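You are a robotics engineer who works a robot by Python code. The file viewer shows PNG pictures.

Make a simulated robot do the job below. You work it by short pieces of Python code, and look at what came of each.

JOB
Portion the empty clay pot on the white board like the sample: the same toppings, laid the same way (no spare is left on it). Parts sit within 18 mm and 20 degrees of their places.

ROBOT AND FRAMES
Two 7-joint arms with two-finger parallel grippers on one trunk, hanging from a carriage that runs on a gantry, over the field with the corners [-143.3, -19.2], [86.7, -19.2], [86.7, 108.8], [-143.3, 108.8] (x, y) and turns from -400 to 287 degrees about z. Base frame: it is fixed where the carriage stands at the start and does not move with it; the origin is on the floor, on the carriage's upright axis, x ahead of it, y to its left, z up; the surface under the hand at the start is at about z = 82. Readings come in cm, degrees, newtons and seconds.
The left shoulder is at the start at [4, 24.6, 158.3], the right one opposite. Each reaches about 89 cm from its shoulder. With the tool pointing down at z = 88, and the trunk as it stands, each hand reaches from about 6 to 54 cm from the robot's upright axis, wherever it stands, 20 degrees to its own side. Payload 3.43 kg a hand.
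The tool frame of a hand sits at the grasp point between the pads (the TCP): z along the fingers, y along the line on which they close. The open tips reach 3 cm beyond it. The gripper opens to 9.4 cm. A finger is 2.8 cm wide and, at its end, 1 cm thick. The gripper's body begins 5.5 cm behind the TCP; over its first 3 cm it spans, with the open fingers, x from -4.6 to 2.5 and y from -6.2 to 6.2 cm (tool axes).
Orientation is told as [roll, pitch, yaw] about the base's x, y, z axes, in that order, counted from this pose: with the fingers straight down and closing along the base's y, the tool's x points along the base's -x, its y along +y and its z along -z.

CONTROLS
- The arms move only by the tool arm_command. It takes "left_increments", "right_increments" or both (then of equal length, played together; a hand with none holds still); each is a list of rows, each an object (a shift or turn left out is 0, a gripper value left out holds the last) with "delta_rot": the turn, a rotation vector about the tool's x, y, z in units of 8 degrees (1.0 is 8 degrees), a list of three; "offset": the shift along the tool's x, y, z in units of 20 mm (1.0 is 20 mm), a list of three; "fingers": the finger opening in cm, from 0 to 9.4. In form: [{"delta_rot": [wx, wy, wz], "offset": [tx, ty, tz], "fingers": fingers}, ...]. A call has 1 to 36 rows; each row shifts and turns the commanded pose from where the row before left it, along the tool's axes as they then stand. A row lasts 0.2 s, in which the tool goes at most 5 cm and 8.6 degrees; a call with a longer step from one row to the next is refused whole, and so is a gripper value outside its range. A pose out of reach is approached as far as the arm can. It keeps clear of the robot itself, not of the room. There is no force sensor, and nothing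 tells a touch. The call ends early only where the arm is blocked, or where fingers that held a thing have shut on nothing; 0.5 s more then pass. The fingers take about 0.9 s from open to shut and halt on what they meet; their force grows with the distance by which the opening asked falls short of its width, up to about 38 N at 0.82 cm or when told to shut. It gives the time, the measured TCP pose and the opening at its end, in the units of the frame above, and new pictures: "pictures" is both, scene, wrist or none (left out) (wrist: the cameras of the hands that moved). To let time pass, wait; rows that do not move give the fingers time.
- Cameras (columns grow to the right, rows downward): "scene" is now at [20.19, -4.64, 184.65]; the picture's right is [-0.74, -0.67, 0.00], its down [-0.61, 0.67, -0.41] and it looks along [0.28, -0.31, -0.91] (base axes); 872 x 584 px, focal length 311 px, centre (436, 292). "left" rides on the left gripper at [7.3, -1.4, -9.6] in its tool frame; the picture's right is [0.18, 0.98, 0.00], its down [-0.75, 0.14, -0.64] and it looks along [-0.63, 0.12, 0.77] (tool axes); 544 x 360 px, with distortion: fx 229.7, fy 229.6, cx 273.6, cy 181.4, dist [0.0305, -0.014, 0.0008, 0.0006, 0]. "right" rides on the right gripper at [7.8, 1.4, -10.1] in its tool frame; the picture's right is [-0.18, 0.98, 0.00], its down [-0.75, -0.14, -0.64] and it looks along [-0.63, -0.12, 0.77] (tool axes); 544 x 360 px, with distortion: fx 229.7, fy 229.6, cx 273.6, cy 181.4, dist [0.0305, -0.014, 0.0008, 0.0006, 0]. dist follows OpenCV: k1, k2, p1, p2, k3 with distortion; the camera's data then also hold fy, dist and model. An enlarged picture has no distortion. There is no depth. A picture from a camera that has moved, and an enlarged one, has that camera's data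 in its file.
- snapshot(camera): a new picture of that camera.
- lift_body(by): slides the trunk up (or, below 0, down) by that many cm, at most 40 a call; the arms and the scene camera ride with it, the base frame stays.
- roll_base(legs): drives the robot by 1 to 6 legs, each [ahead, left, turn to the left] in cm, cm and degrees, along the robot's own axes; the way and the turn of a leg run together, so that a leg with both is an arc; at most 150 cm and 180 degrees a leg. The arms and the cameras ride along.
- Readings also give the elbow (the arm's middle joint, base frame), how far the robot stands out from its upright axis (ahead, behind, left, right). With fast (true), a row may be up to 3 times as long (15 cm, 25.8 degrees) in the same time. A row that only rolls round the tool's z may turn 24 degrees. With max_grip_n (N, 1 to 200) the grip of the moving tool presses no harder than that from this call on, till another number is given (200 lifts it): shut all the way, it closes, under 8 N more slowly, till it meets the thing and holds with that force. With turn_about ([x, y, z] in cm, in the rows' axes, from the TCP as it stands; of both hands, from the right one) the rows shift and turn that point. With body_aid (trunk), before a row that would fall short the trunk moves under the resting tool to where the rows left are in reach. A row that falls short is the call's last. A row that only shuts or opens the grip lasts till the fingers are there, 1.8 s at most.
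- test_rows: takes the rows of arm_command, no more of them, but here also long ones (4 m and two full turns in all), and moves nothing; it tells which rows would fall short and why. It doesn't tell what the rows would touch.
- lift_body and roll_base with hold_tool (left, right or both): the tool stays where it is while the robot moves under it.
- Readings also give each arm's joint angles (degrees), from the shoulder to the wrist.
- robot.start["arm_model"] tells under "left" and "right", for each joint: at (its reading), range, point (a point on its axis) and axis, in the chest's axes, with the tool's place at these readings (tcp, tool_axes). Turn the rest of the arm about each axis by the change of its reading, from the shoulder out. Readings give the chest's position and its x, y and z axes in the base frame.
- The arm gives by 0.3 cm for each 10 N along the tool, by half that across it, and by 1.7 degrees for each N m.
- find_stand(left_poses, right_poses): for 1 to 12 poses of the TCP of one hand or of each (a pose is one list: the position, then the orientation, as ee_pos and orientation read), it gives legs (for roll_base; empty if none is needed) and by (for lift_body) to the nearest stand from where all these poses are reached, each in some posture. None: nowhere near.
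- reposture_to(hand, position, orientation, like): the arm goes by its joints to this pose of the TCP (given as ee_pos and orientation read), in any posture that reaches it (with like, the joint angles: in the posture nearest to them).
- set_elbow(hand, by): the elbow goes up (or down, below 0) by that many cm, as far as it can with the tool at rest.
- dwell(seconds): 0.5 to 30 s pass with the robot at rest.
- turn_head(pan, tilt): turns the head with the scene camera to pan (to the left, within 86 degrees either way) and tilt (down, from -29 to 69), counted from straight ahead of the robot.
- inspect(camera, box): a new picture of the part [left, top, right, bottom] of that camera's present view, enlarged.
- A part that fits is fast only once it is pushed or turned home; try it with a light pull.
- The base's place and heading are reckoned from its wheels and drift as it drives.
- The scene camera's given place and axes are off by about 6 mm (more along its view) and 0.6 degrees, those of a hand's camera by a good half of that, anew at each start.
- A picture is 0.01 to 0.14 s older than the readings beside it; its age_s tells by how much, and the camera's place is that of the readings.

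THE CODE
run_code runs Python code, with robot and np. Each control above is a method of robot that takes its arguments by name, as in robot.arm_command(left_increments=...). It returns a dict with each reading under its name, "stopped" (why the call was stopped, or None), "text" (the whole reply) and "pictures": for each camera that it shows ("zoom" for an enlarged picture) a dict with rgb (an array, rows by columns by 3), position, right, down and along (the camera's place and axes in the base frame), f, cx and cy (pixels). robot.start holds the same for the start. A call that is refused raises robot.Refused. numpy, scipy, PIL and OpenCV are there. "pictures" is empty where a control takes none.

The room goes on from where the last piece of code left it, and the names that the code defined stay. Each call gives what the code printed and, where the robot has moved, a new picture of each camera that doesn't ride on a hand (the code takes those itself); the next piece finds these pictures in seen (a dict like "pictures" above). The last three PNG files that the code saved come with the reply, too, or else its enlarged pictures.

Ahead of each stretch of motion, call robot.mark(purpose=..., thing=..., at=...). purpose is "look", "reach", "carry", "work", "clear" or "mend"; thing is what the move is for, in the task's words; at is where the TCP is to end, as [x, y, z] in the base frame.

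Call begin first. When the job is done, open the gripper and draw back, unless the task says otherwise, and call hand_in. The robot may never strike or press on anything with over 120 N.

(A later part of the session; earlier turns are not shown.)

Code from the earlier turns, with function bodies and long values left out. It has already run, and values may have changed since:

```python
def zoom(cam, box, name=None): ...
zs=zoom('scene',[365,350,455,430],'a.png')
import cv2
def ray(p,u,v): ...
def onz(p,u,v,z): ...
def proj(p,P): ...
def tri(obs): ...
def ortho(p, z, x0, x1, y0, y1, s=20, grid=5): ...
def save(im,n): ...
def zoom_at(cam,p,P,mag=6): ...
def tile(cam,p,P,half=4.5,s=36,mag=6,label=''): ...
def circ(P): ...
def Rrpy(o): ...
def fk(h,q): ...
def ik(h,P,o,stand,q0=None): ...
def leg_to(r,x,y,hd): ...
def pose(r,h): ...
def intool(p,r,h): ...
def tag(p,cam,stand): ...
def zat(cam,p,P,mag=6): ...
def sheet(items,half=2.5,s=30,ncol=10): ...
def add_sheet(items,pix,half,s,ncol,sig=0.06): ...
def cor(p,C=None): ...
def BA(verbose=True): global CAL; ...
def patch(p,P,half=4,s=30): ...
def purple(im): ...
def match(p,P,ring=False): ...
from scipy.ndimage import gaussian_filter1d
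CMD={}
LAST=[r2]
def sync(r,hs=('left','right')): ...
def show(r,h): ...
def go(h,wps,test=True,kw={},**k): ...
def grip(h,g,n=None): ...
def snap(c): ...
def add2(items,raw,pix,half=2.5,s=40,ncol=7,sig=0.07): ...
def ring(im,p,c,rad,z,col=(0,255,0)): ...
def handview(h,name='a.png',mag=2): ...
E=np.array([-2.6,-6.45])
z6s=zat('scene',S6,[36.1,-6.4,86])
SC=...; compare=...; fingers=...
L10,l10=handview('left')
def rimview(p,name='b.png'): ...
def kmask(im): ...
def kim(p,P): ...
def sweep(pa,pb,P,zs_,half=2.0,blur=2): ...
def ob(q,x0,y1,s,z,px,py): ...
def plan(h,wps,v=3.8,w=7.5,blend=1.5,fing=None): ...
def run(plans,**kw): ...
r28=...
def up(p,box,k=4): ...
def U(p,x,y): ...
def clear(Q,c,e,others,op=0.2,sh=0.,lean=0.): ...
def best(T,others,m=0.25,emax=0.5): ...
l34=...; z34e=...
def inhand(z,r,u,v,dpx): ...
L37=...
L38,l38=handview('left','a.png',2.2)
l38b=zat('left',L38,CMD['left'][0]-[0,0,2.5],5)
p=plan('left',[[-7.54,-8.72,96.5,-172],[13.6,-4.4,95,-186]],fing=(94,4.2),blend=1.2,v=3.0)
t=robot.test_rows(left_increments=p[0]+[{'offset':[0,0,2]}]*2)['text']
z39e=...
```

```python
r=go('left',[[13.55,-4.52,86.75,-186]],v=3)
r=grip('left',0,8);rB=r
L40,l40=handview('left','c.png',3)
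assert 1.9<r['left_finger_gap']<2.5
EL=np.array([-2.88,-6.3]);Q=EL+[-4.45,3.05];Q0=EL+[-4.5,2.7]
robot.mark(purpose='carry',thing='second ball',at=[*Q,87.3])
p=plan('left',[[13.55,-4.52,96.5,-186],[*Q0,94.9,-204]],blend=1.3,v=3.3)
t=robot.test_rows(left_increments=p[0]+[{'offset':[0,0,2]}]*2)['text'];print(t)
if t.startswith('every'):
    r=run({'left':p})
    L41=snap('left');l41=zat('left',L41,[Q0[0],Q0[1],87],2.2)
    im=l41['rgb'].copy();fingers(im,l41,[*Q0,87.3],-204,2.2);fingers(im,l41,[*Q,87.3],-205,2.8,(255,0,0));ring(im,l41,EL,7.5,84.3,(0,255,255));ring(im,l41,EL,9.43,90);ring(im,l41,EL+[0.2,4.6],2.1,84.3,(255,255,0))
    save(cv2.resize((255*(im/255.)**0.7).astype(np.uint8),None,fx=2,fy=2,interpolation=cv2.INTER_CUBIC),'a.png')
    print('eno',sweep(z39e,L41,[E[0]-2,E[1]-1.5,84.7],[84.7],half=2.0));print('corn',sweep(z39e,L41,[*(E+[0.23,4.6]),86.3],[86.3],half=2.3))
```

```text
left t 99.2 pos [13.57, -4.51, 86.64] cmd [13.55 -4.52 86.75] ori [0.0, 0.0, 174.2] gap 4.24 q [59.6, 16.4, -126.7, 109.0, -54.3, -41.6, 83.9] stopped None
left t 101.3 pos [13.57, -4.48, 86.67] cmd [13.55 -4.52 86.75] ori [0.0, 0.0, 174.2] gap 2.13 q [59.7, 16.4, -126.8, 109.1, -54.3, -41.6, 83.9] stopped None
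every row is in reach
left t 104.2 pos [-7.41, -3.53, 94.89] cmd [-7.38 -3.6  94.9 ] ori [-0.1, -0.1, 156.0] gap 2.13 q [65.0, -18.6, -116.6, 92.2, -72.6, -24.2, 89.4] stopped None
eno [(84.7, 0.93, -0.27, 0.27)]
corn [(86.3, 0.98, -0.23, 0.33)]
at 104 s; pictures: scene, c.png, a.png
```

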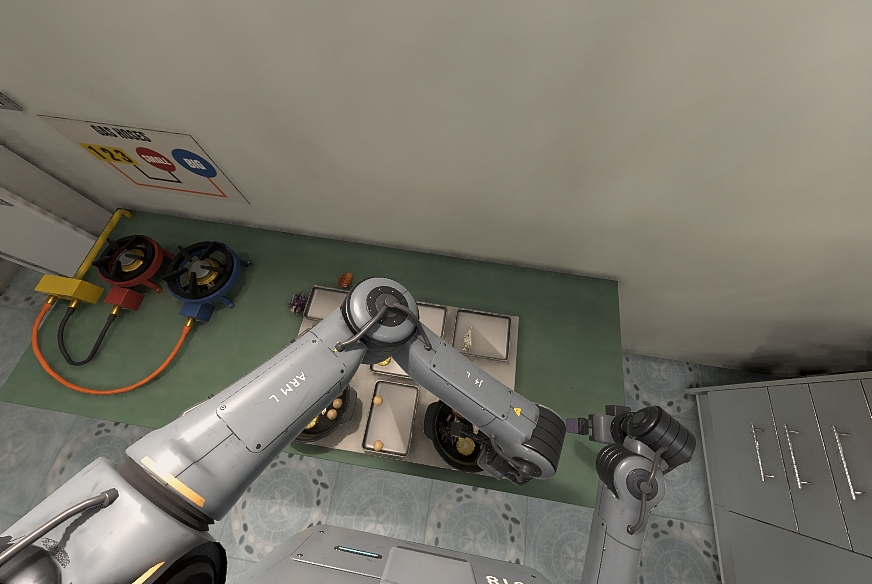

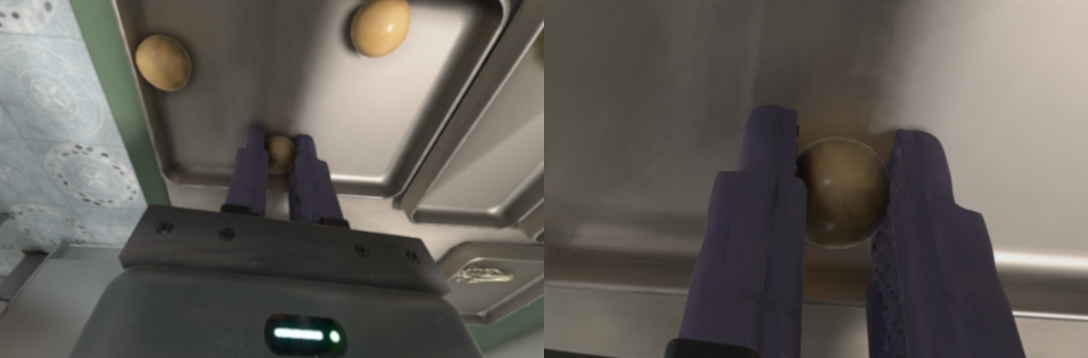

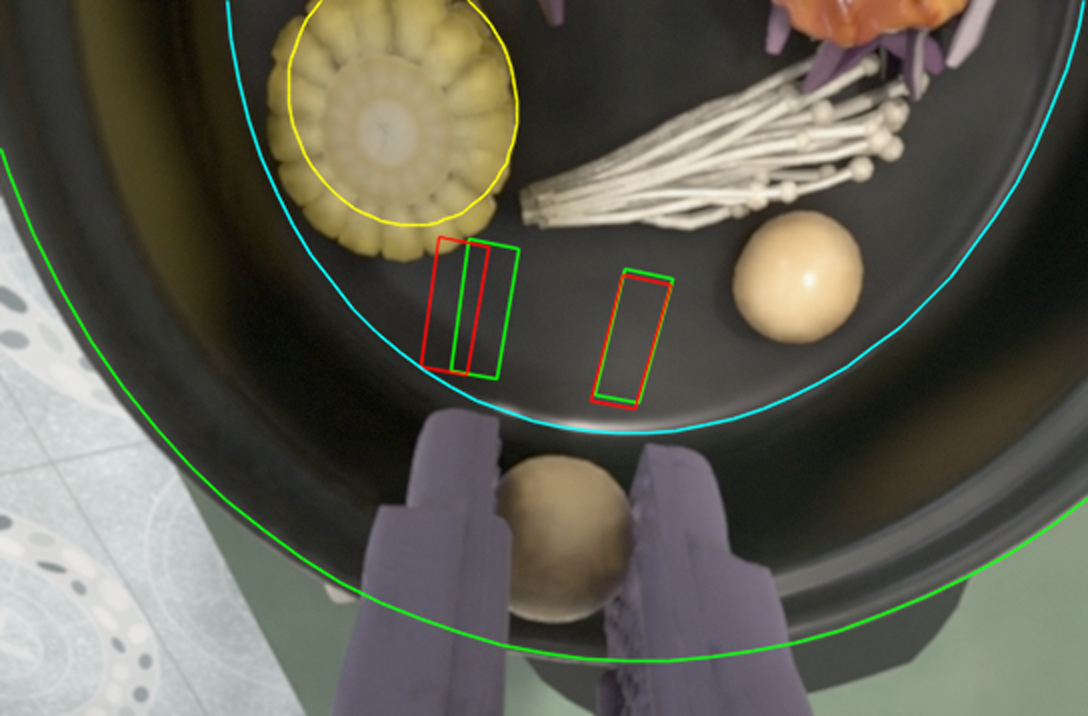

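```python
r=go('left',[[-7.36,-3.45,88.3,-204],[-7.3,-3.17,87.3,-205]],v=1.8,blend=0.4)
L42,l42=handview('left','a.png',2.2)
if r['left_ee_pos'][2]<87.55:
    robot.mark(purpose='clear',thing='second ball',at=[-7.3,-3.17,96])
    r=grip('left',2.75)
    L43,l43=handview('left','b.png',2.2)
```

```text
left t 105.9 pos [-7.39, -3.11, 87.24] cmd [-7.3  -3.17 87.3 ] ori [-0.3, 0.0, 155.1] gap 2.13 q [51.6, -16.0, -117.0, 78.8, -68.1, -32.8, 73.1] stopped None
left t 106.7 pos [-7.39, -3.12, 87.19] cmd [-7.3  -3.17 87.3 ] ori [-0.2, 0.0, 155.1] gap 2.79 q [51.6, -16.0, -117.1, 78.8, -67.9, -32.9, 73.1] stopped None
at 107 s; pictures: scene, a.png, b.png
```

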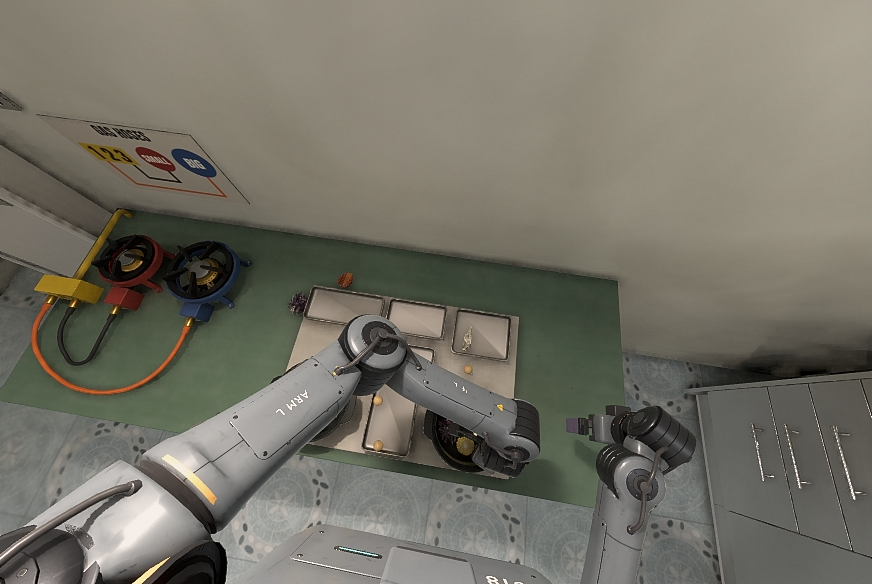

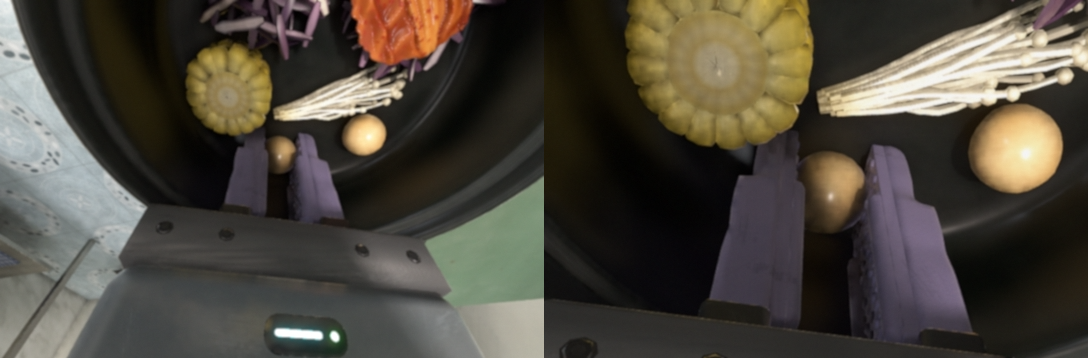

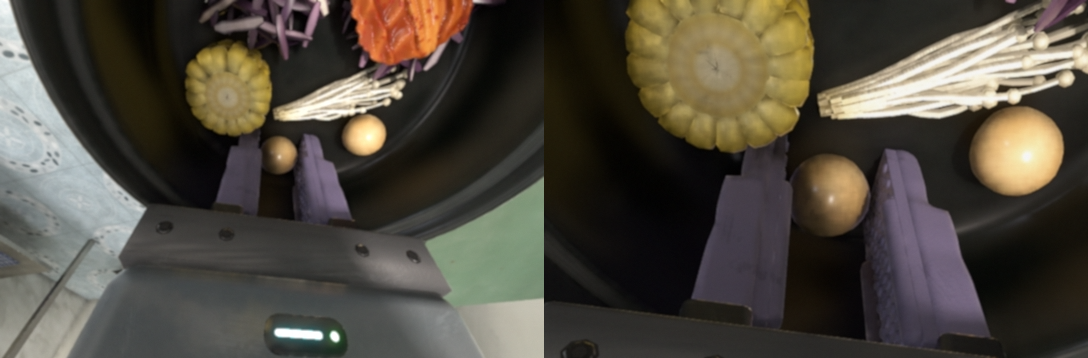

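```python
robot.mark(purpose='reach',thing='third ball',at=[-1.35,-20.05,86.35])
p=plan('left',[[-7.3,-3.17,96.3,-205],[-1.3,-20.15,95,-270]],fing=(94,4.2),blend=1.2,v=3.0)
t=robot.test_rows(left_increments=p[0]+[{'offset':[0,0,2.2]}]*2)['text'];print(t)
if t.startswith('every'):
    r=run({'left':p})
    S44=snap('scene');z44e=zat('scene',S44,[*E,86]);compare(z44e,z=84.75)
    L44=snap('left');l44=zat('left',L44,[-1.35,-20.05,83.8],3);im=l44['rgb'].copy();fingers(im,l44,[-1.35,-20.05,86.35],-270,4.2);ring(im,l44,[-1.35,-20.05],1.22,83.8)
    save(cv2.resize(im,None,fx=2,fy=2,interpolation=cv2.INTER_CUBIC),'a.png')
```

```text
every row is in reach
left t 110.0 pos [-1.53, -20.24, 94.86] cmd [ -1.3  -20.15  95.  ] ori [-0.2, 0.0, 89.9] gap 4.18 q [77.1, -6.0, -119.1, 85.6, -61.7, -10.7, 3.0] stopped None
at 110 s; pictures: scene, b.png, a.png
```

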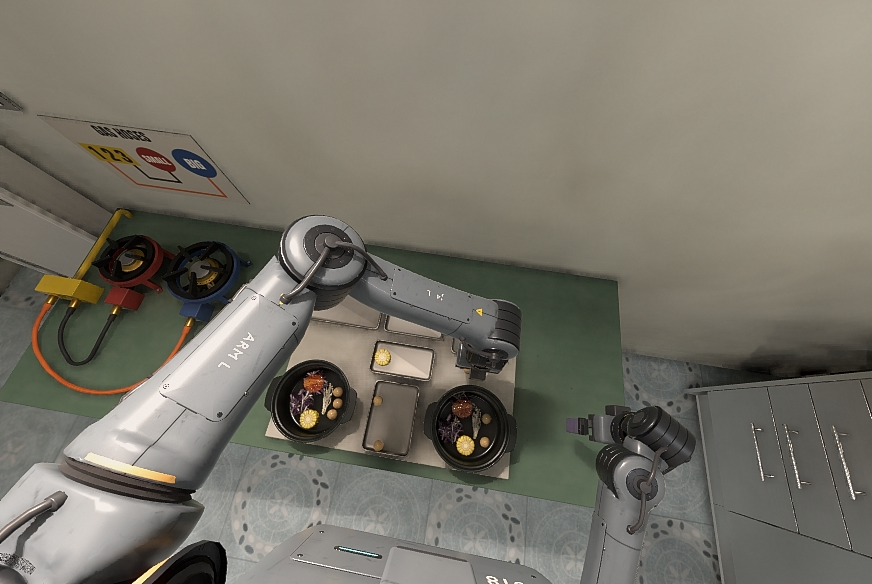

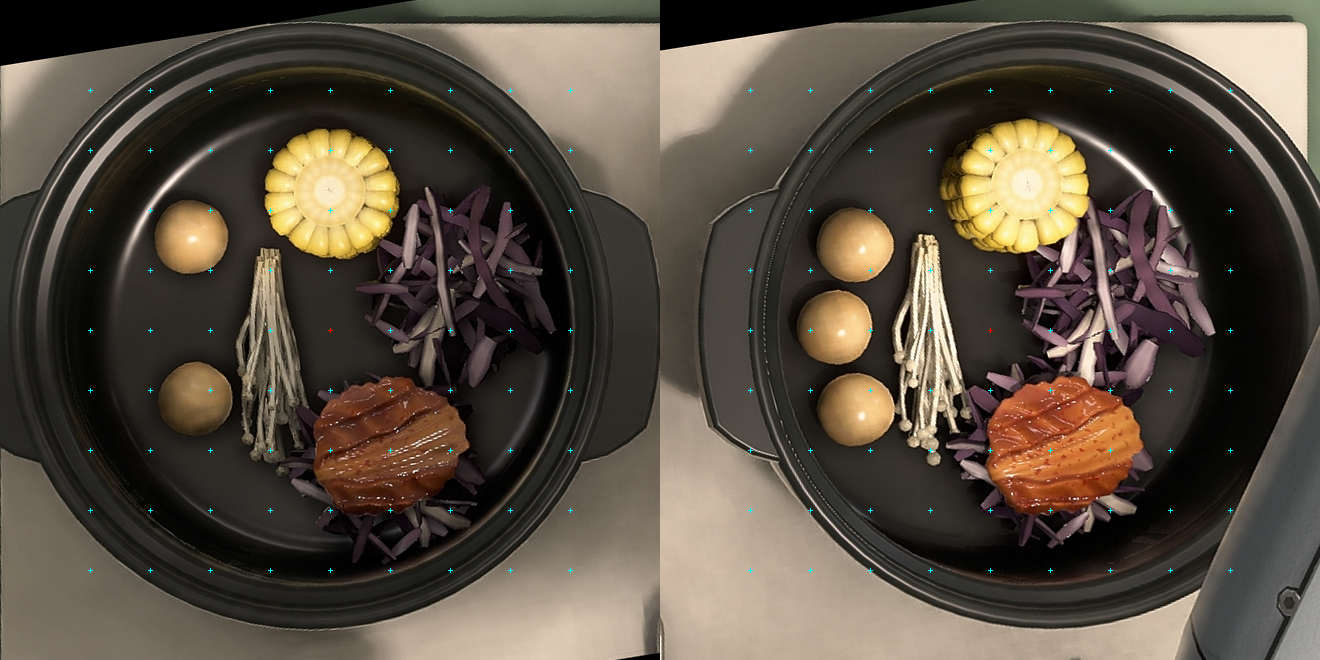

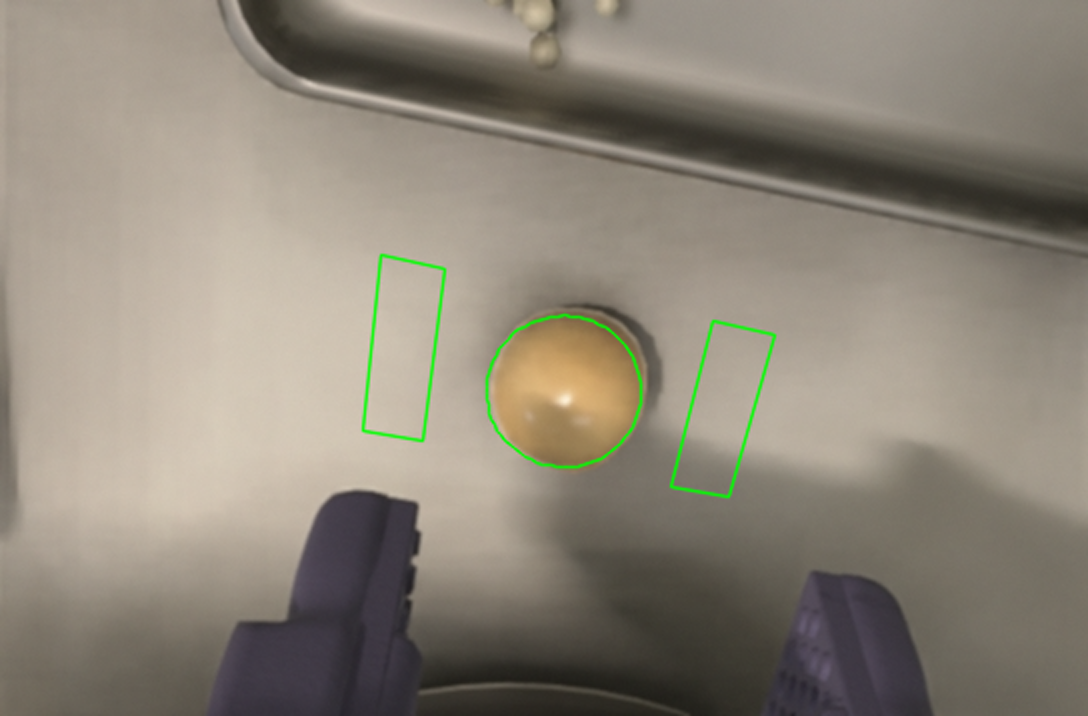

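```python
r=go('left',[[-1.3,-20.12,86.4,-270]],v=3)
r=grip('left',0,8);rB=r
L45,l45=handview('left','c.png',3)
assert 1.9<r['left_finger_gap']<2.5
EL=np.array([-2.83,-6.2]);Q=EL+[-5.08,0.4]
robot.mark(purpose='carry',thing='third ball',at=[*Q,87.35])
p=plan('left',[[-1.3,-20.12,96,-270],[Q[0]+0.08,Q[1]-0.08,94.9,-271]],blend=1.2,v=3.0)
t=robot.test_rows(left_increments=p[0]+[{'offset':[0,0,2]}]*2)['text'];print(t,p[3][:6])
if t.startswith('every'):
    r=run({'left':p})
    L46=snap('left');l46=zat('left',L46,[Q[0],Q[1],87],2.2)
    im=l46['rgb'].copy();fingers(im,l46,[*Q,87.3],-271,2.14);ring(im,l46,EL,7.5,84.3,(0,255,255));ring(im,l46,EL,9.43,90)
    save(cv2.resize((255*(im/255.)**0.7).astype(np.uint8),None,fx=2,fy=2,interpolation=cv2.INTER_CUBIC),'a.png')
    print('eno',sweep(z39e,l46,[E[0]-2,E[1]-1.5,84.7],[84.7],half=1.7));print('corn',sweep(z39e,L46,[*(E+[0.23,4.6]),86.3],[86.3],half=2.3))
```

```text
left t 111.2 pos [-1.27, -19.97, 86.22] cmd [ -1.3  -20.12  86.4 ] ori [-0.3, -0.1, 90.0] gap 4.2 q [65.8, -8.2, -123.0, 71.0, -55.5, -13.7, -7.0] stopped None
left t 113.2 pos [-1.19, -20.04, 86.29] cmd [ -1.3  -20.12  86.4 ] ori [-0.2, -0.1, 89.9] gap 2.26 q [65.9, -8.1, -123.0, 71.1, -55.3, -13.6, -7.2] stopped None
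every row is in reach [[  -1.3   -20.12   87.52 -270.      0.  ]
 [  -1.3   -20.12   89.77 -270.      0.  ]
 [  -1.3   -20.12   92.58 -270.      0.  ]
 [  -1.4   -19.91   95.14 -270.02    0.  ]
 [  -2.22  -18.1    95.83 -270.14    0.  ]
 [  -3.39  -15.57   95.65 -270.32    0.  ]]
left t 115.9 pos [-7.81, -5.95, 94.72] cmd [-7.83 -5.88 94.9 ] ori [-0.2, 0.0, 88.9] gap 2.26 q [67.2, -18.7, -116.9, 89.5, -70.7, -21.3, 19.5] stopped None
eno [(84.7, 0.92, -0.33, 0.4)]
corn [(86.3, 0.94, -0.4, 0.33)]
at 116 s; pictures: scene, c.png, a.png
```

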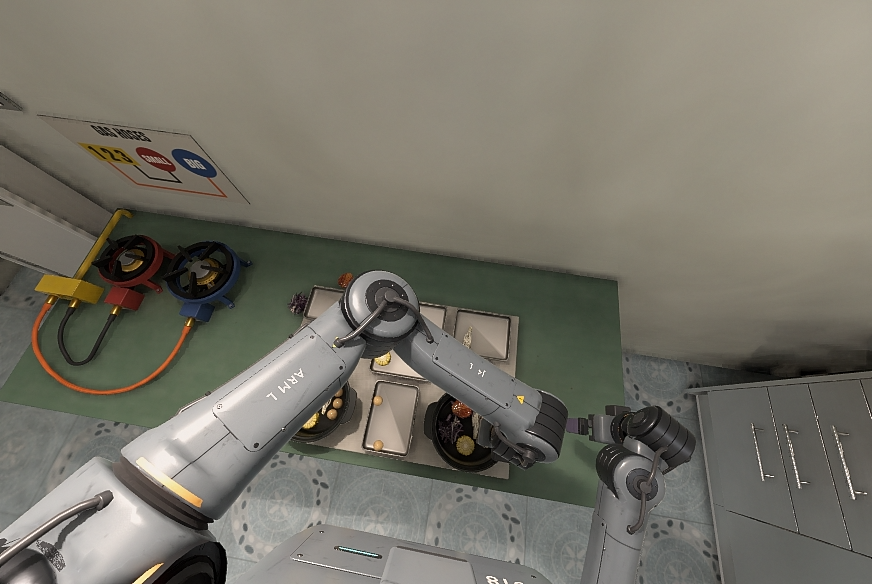

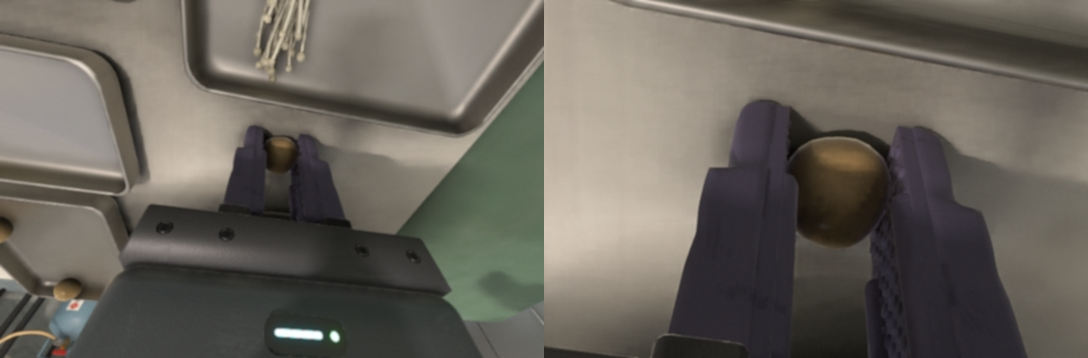

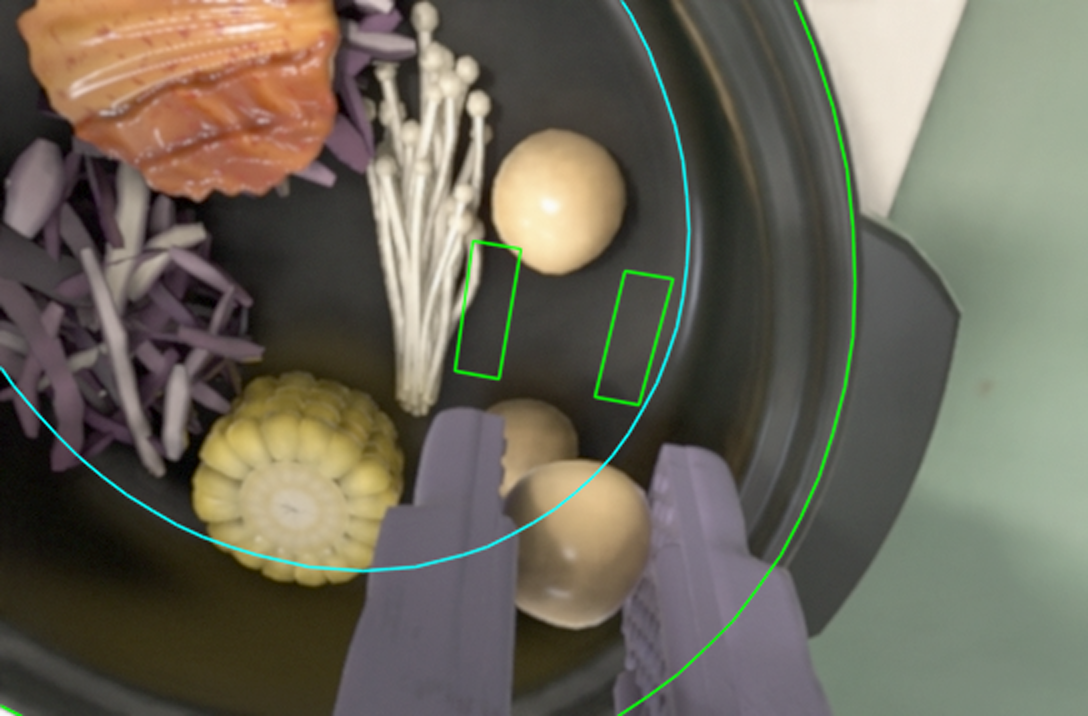

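```python
r=go('left',[[-8.0,-5.75,88.8,-271]],v=2.0)
L47=snap('left');pos=np.array(r['left_ee_pos']);l47=zat('left',L47,pos-[0,0,3.5],2.4)
im=l47['rgb'].copy();fingers(im,l47,[*pos[:2],87.9],-271,2.26)
save(cv2.resize((255*(im/255.)**0.7).astype(np.uint8),None,fx=2,fy=2,interpolation=cv2.INTER_CUBIC),'a.png')
print('eno',sweep(z39e,l47,[E[0]-2,E[1]-2.6,84.7],[84.4,84.7],half=1.4));print('corn',sweep(z39e,L47,[*(E+[0.23,4.6]),86.3],[86.3],half=2.0))
```

```text
left t 117.5 pos [-8.05, -5.75, 88.52] cmd [-8.   -5.75 88.8 ] ori [-0.2, -0.1, 89.0] gap 2.26 q [55.4, -16.6, -116.8, 78.2, -67.7, -29.0, 6.7] stopped None
eno [(84.4, 0.89, -0.2, 0.37), (84.7, 0.89, -0.27, 0.27)]
corn [(86.3, 0.94, -0.33, 0.2)]
at 117 s; pictures: scene, a.png
```

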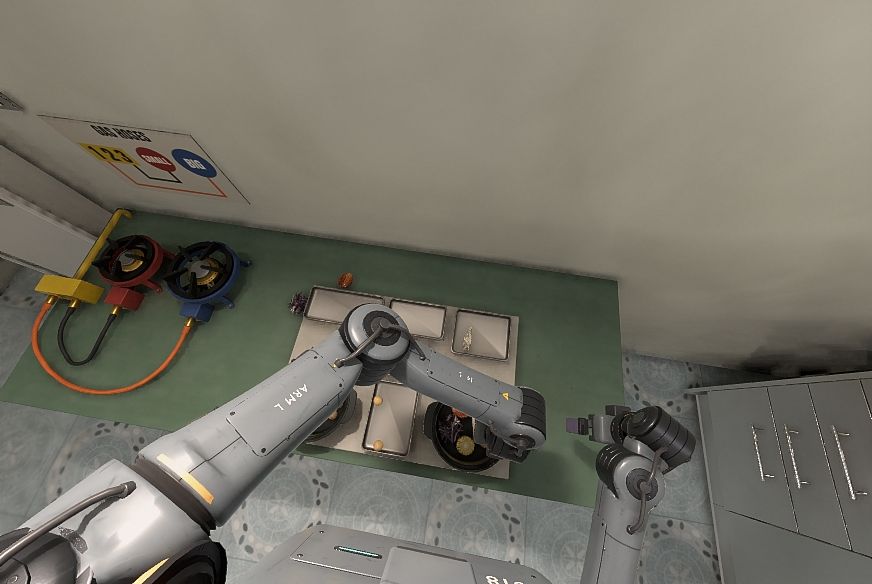

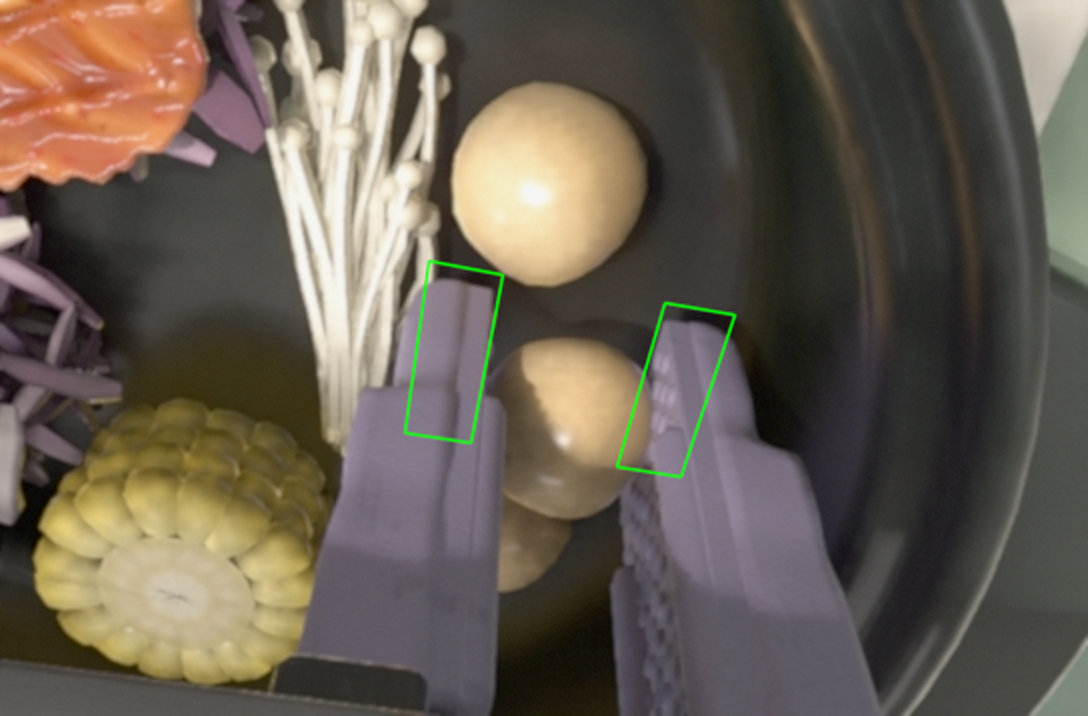

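```python
r=go('left',[[-7.97,-5.75,87.48,-271]],v=1.0)
L48,l48=handview('left','a.png',2.4)
if r['left_ee_pos'][2]<87.65:
    robot.mark(purpose='clear',thing='third ball',at=[-7.97,-5.75,97])
    r=grip('left',2.7)
    L49,l49=handview('left','b.png',2.4)
```

```text
left t 118.6 pos [-8.11, -5.67, 87.34] cmd [-7.97 -5.75 87.48] ori [-0.2, -0.1, 89.0] gap 2.26 q [52.5, -15.9, -115.4, 75.6, -67.4, -31.2, 3.1] stopped None
left t 119.4 pos [-7.92, -5.76, 87.32] cmd [-7.97 -5.75 87.48] ori [-0.3, -0.1, 88.9] gap 2.63 q [52.5, -15.8, -115.5, 75.6, -67.4, -31.2, 3.1] stopped None
at 119 s; pictures: scene, a.png, b.png
```

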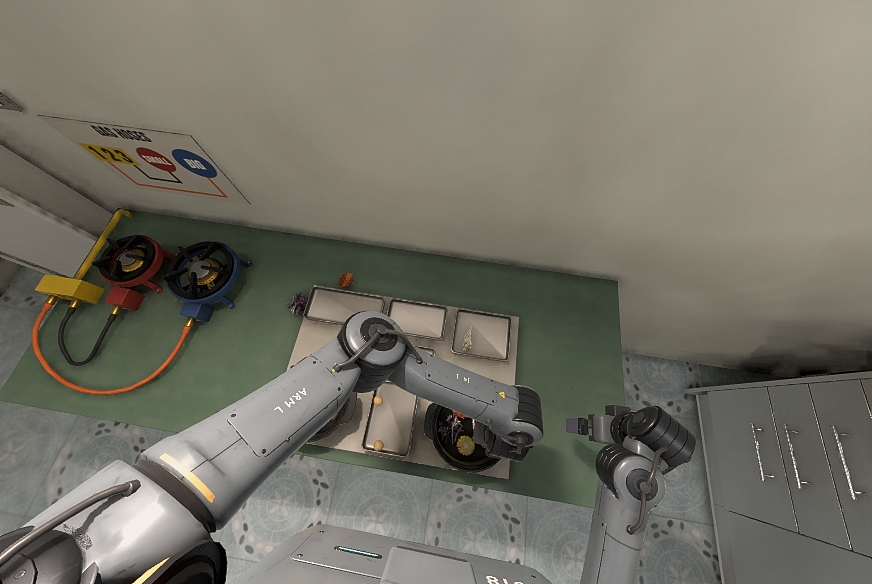

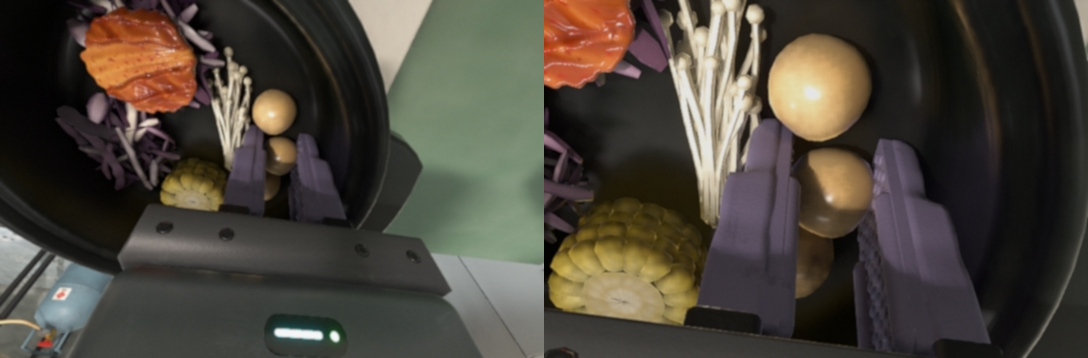

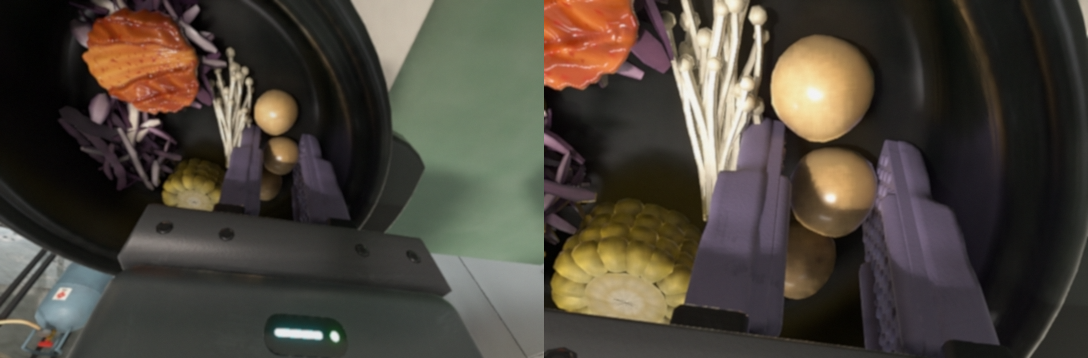

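```python
robot.mark(purpose='clear',thing='portioned clay pot',at=[20,-24,102])
p=plan('left',[[-7.95,-5.75,97,-271],[20,-24,102,-271]],fing=(95,9.4),blend=1.2,v=2.8)
t=robot.test_rows(left_increments=p[0])['text'];print(t)
if t.startswith('every'):
    r=run({'left':p})
    S50=snap('scene');z50e=zat('scene',S50,[*E,86]);z50s=zat('scene',S50,[*SC,86]);zold=z6s;z6s=z50s;compare(z50e,z=84.9)
    def rimfit(z,c):
        im=cv2.cvtColor(patch(z,[*c,90],11,30),cv2.COLOR_RGB2GRAY).astype(np.float32);pts=[]
        for a in np.radians(list(range(-145,-35,4))+list(range(35,65,4))+list(range(115,145,4))):
            rs_=np.arange(9.15,9.9,0.02);v=cv2.remap(im,(330+30*rs_*np.cos(a)).astype(np.float32)[None],(330-30*rs_*np.sin(a)).astype(np.float32)[None],cv2.INTER_LINEAR)[0]
            k=np.argmax(gaussian_filter1d(v,1.5,order=1));pts.append(c+rs_[k]*np.array([np.cos(a),np.sin(a)]))
        return circ(pts)
    ce,cs=rimfit(z50e,E),rimfit(z50s,SC);print(ce,cs)
    for n,rel,z,half in [('ball+',(-4.5,2.83),84.8,1.35),('ball0',(-5.2,0.1),84.8,1.35),('ball-',(-4.5,-2.67),84.8,1.35),('corn',(0.7,4.77),86.35,2.2),('leaf',(1.95,-3.85),86.25,2.2),('heapA',(4.3,1.3),85.4,1.8),('enoki',(-1.9,-1.0),84.6,1.2)]:
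        a=patch(z50s,[*(SC+rel),z],half);b=patch(z50e,[*(E+rel),z],half+1.2)
        _,v,_,l=cv2.minMaxLoc(cv2.matchTemplate(b,a,cv2.TM_CCOEFF_NORMED));d=np.array([l[0]-36,36-l[1]])/3
        print(n,'score %.2f'%v,'off mm',d.round(1),round(float(np.linalg.norm(d)),1))
    print('sample unchanged',sweep(zs,z50s,[38.1,-10.3,86.2],[86.2],half=1.8))
    za=zat('scene',S50,[18,-18,83],2.7);save(za['rgb'],'a.png')
```

```text
every row is in reach
left t 123.5 pos [19.77, -24.12, 102.06] cmd [ 20. -24. 102.] ori [0.2, -0.3, 89.0] gap 9.39 q [85.7, 33.0, -114.9, 112.3, -65.6, -13.1, -13.0] stopped None
(array([-2.55, -6.49]), np.float64(9.42), 0.089) (array([36.17, -6.37]), np.float64(9.5), 0.012)
ball+ score 0.89 off mm [-1.7  2.3] 2.9
ball0 score 0.87 off mm [-1.7  4.3] 4.6
ball- score 0.89 off mm [-0.7  2.7] 2.7
corn score 0.83 off mm [-2.7 -3.7] 4.5
leaf score 0.56 off mm [ 2.  -0.3] 2.0
heapA score 0.64 off mm [3. 1.] 3.2
enoki score 0.44 off mm [-2.  -4.7] 5.1
sample unchanged [(86.2, 0.92, -0.07, 0.03)]
at 123 s; pictures: scene, b.png, a.png
```

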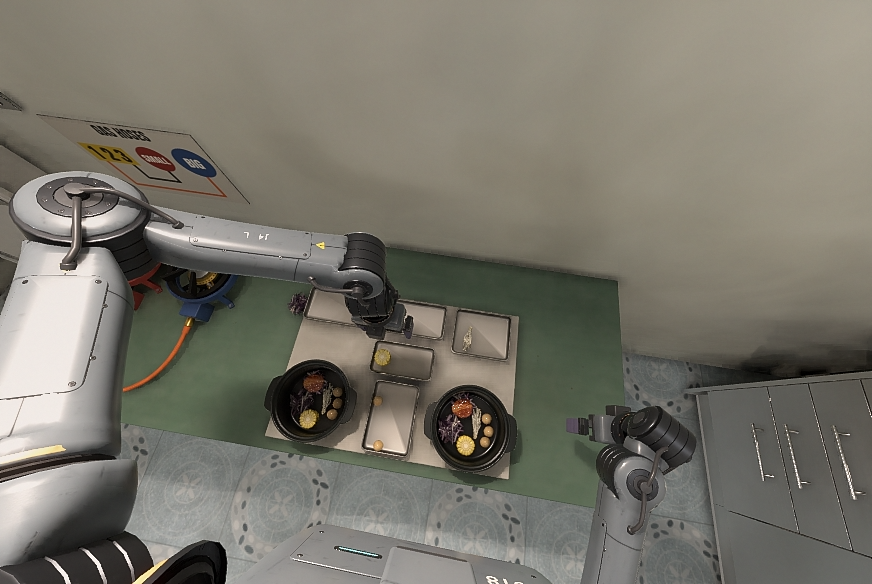

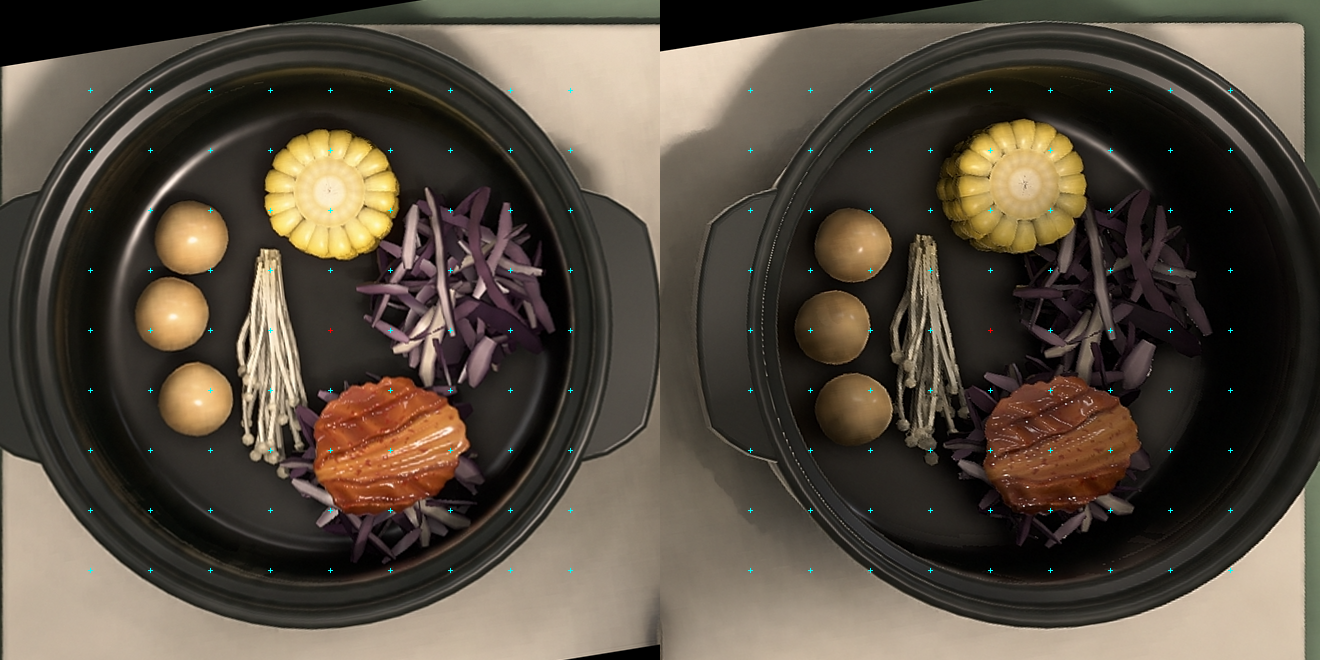

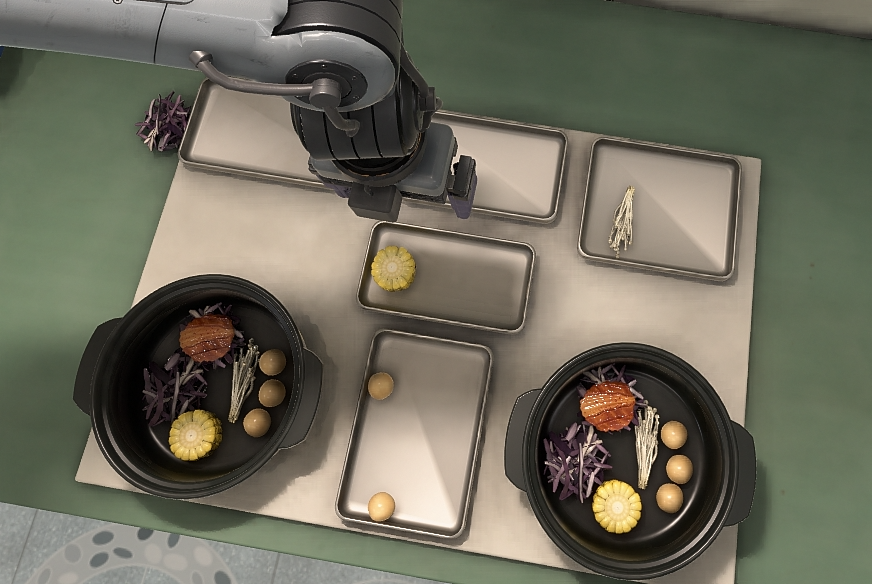

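```python
for q in (l34,L37,r28): print(cor(q)['position'],sweep(z50e,q,[*(E+[2.15,-3.88]),86.25],[85.7,86.0,86.3,86.6],half=1.5))
print('sample',sweep(z50s,L10,[38.1,-10.3,86.2],[85.7,86.0,86.3,86.6],half=1.5))
print(LAST[0]['text'])
```

```text
[ 18.7  -19.45 105.79] [(85.7, 0.74, -0.77, 0.6), (86.0, 0.73, -0.5, 0.43), (86.3, 0.72, -0.2, 0.3), (86.6, 0.71, 0.07, 0.13)]
[ 0.12 -5.78 97.66] [(85.7, 0.87, -0.4, -0.03), (86.0, 0.88, -0.37, 0.1), (86.3, 0.89, -0.37, 0.2), (86.6, 0.9, -0.37, 0.3)]
[ -3.12   0.58 104.78] [(85.7, 0.75, -0.03, -0.13), (86.0, 0.75, -0.1, 0.03), (86.3, 0.75, -0.13, 0.2), (86.6, 0.75, -0.2, 0.37)]
sample [(85.7, 0.74, -0.6, 0.37), (86.0, 0.75, -0.27, 0.13), (86.3, 0.75, 0.1, -0.07), (86.6, 0.76, 0.43, -0.3)]
t: 123.5
left_ee_pos: [19.77, -24.12, 102.06]
left_orientation: [0.2, -0.3, 89.0]
left_finger_gap: 9.39
left_joint angles: [85.7, 33.0, -114.9, 112.3, -65.6, -13.1, -13.0]
left_elbow: [45.48, -20.26, 140.37]
right_ee_pos: [-29.13, -10.04, 98.23]
right_orientation: [0.2, 0.0, -89.0]
right_finger_gap: 9.4
right_joint angles: [-28.7, -1.9, 12.4, 129.7, 22.1, -102.1, -35.3]
right_elbow: [-18.84, 23.86, 113.0]
left joints allow a turn about the tool's z of: [170.0, -190.0]
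trunk travel left (down, up): [-59.6, 18.5]
robot x, y, heading: [5.62, 13.9, -90.7]
stands out: [48.4, 16.5, 48.3, 40.2]
chest position: [5.29, 13.93, 144.19]
chest axes: [[-0.0148, -0.9999, 0.0], [0.9999, -0.0148, -0.0001], [0.0001, 0.0, 1.0]]
head pan, tilt: [10.1, 68.7]
at 123 s; pictures: none, as the robot has not moved
```

Request:
hand_in()

```text
Handed in.
```

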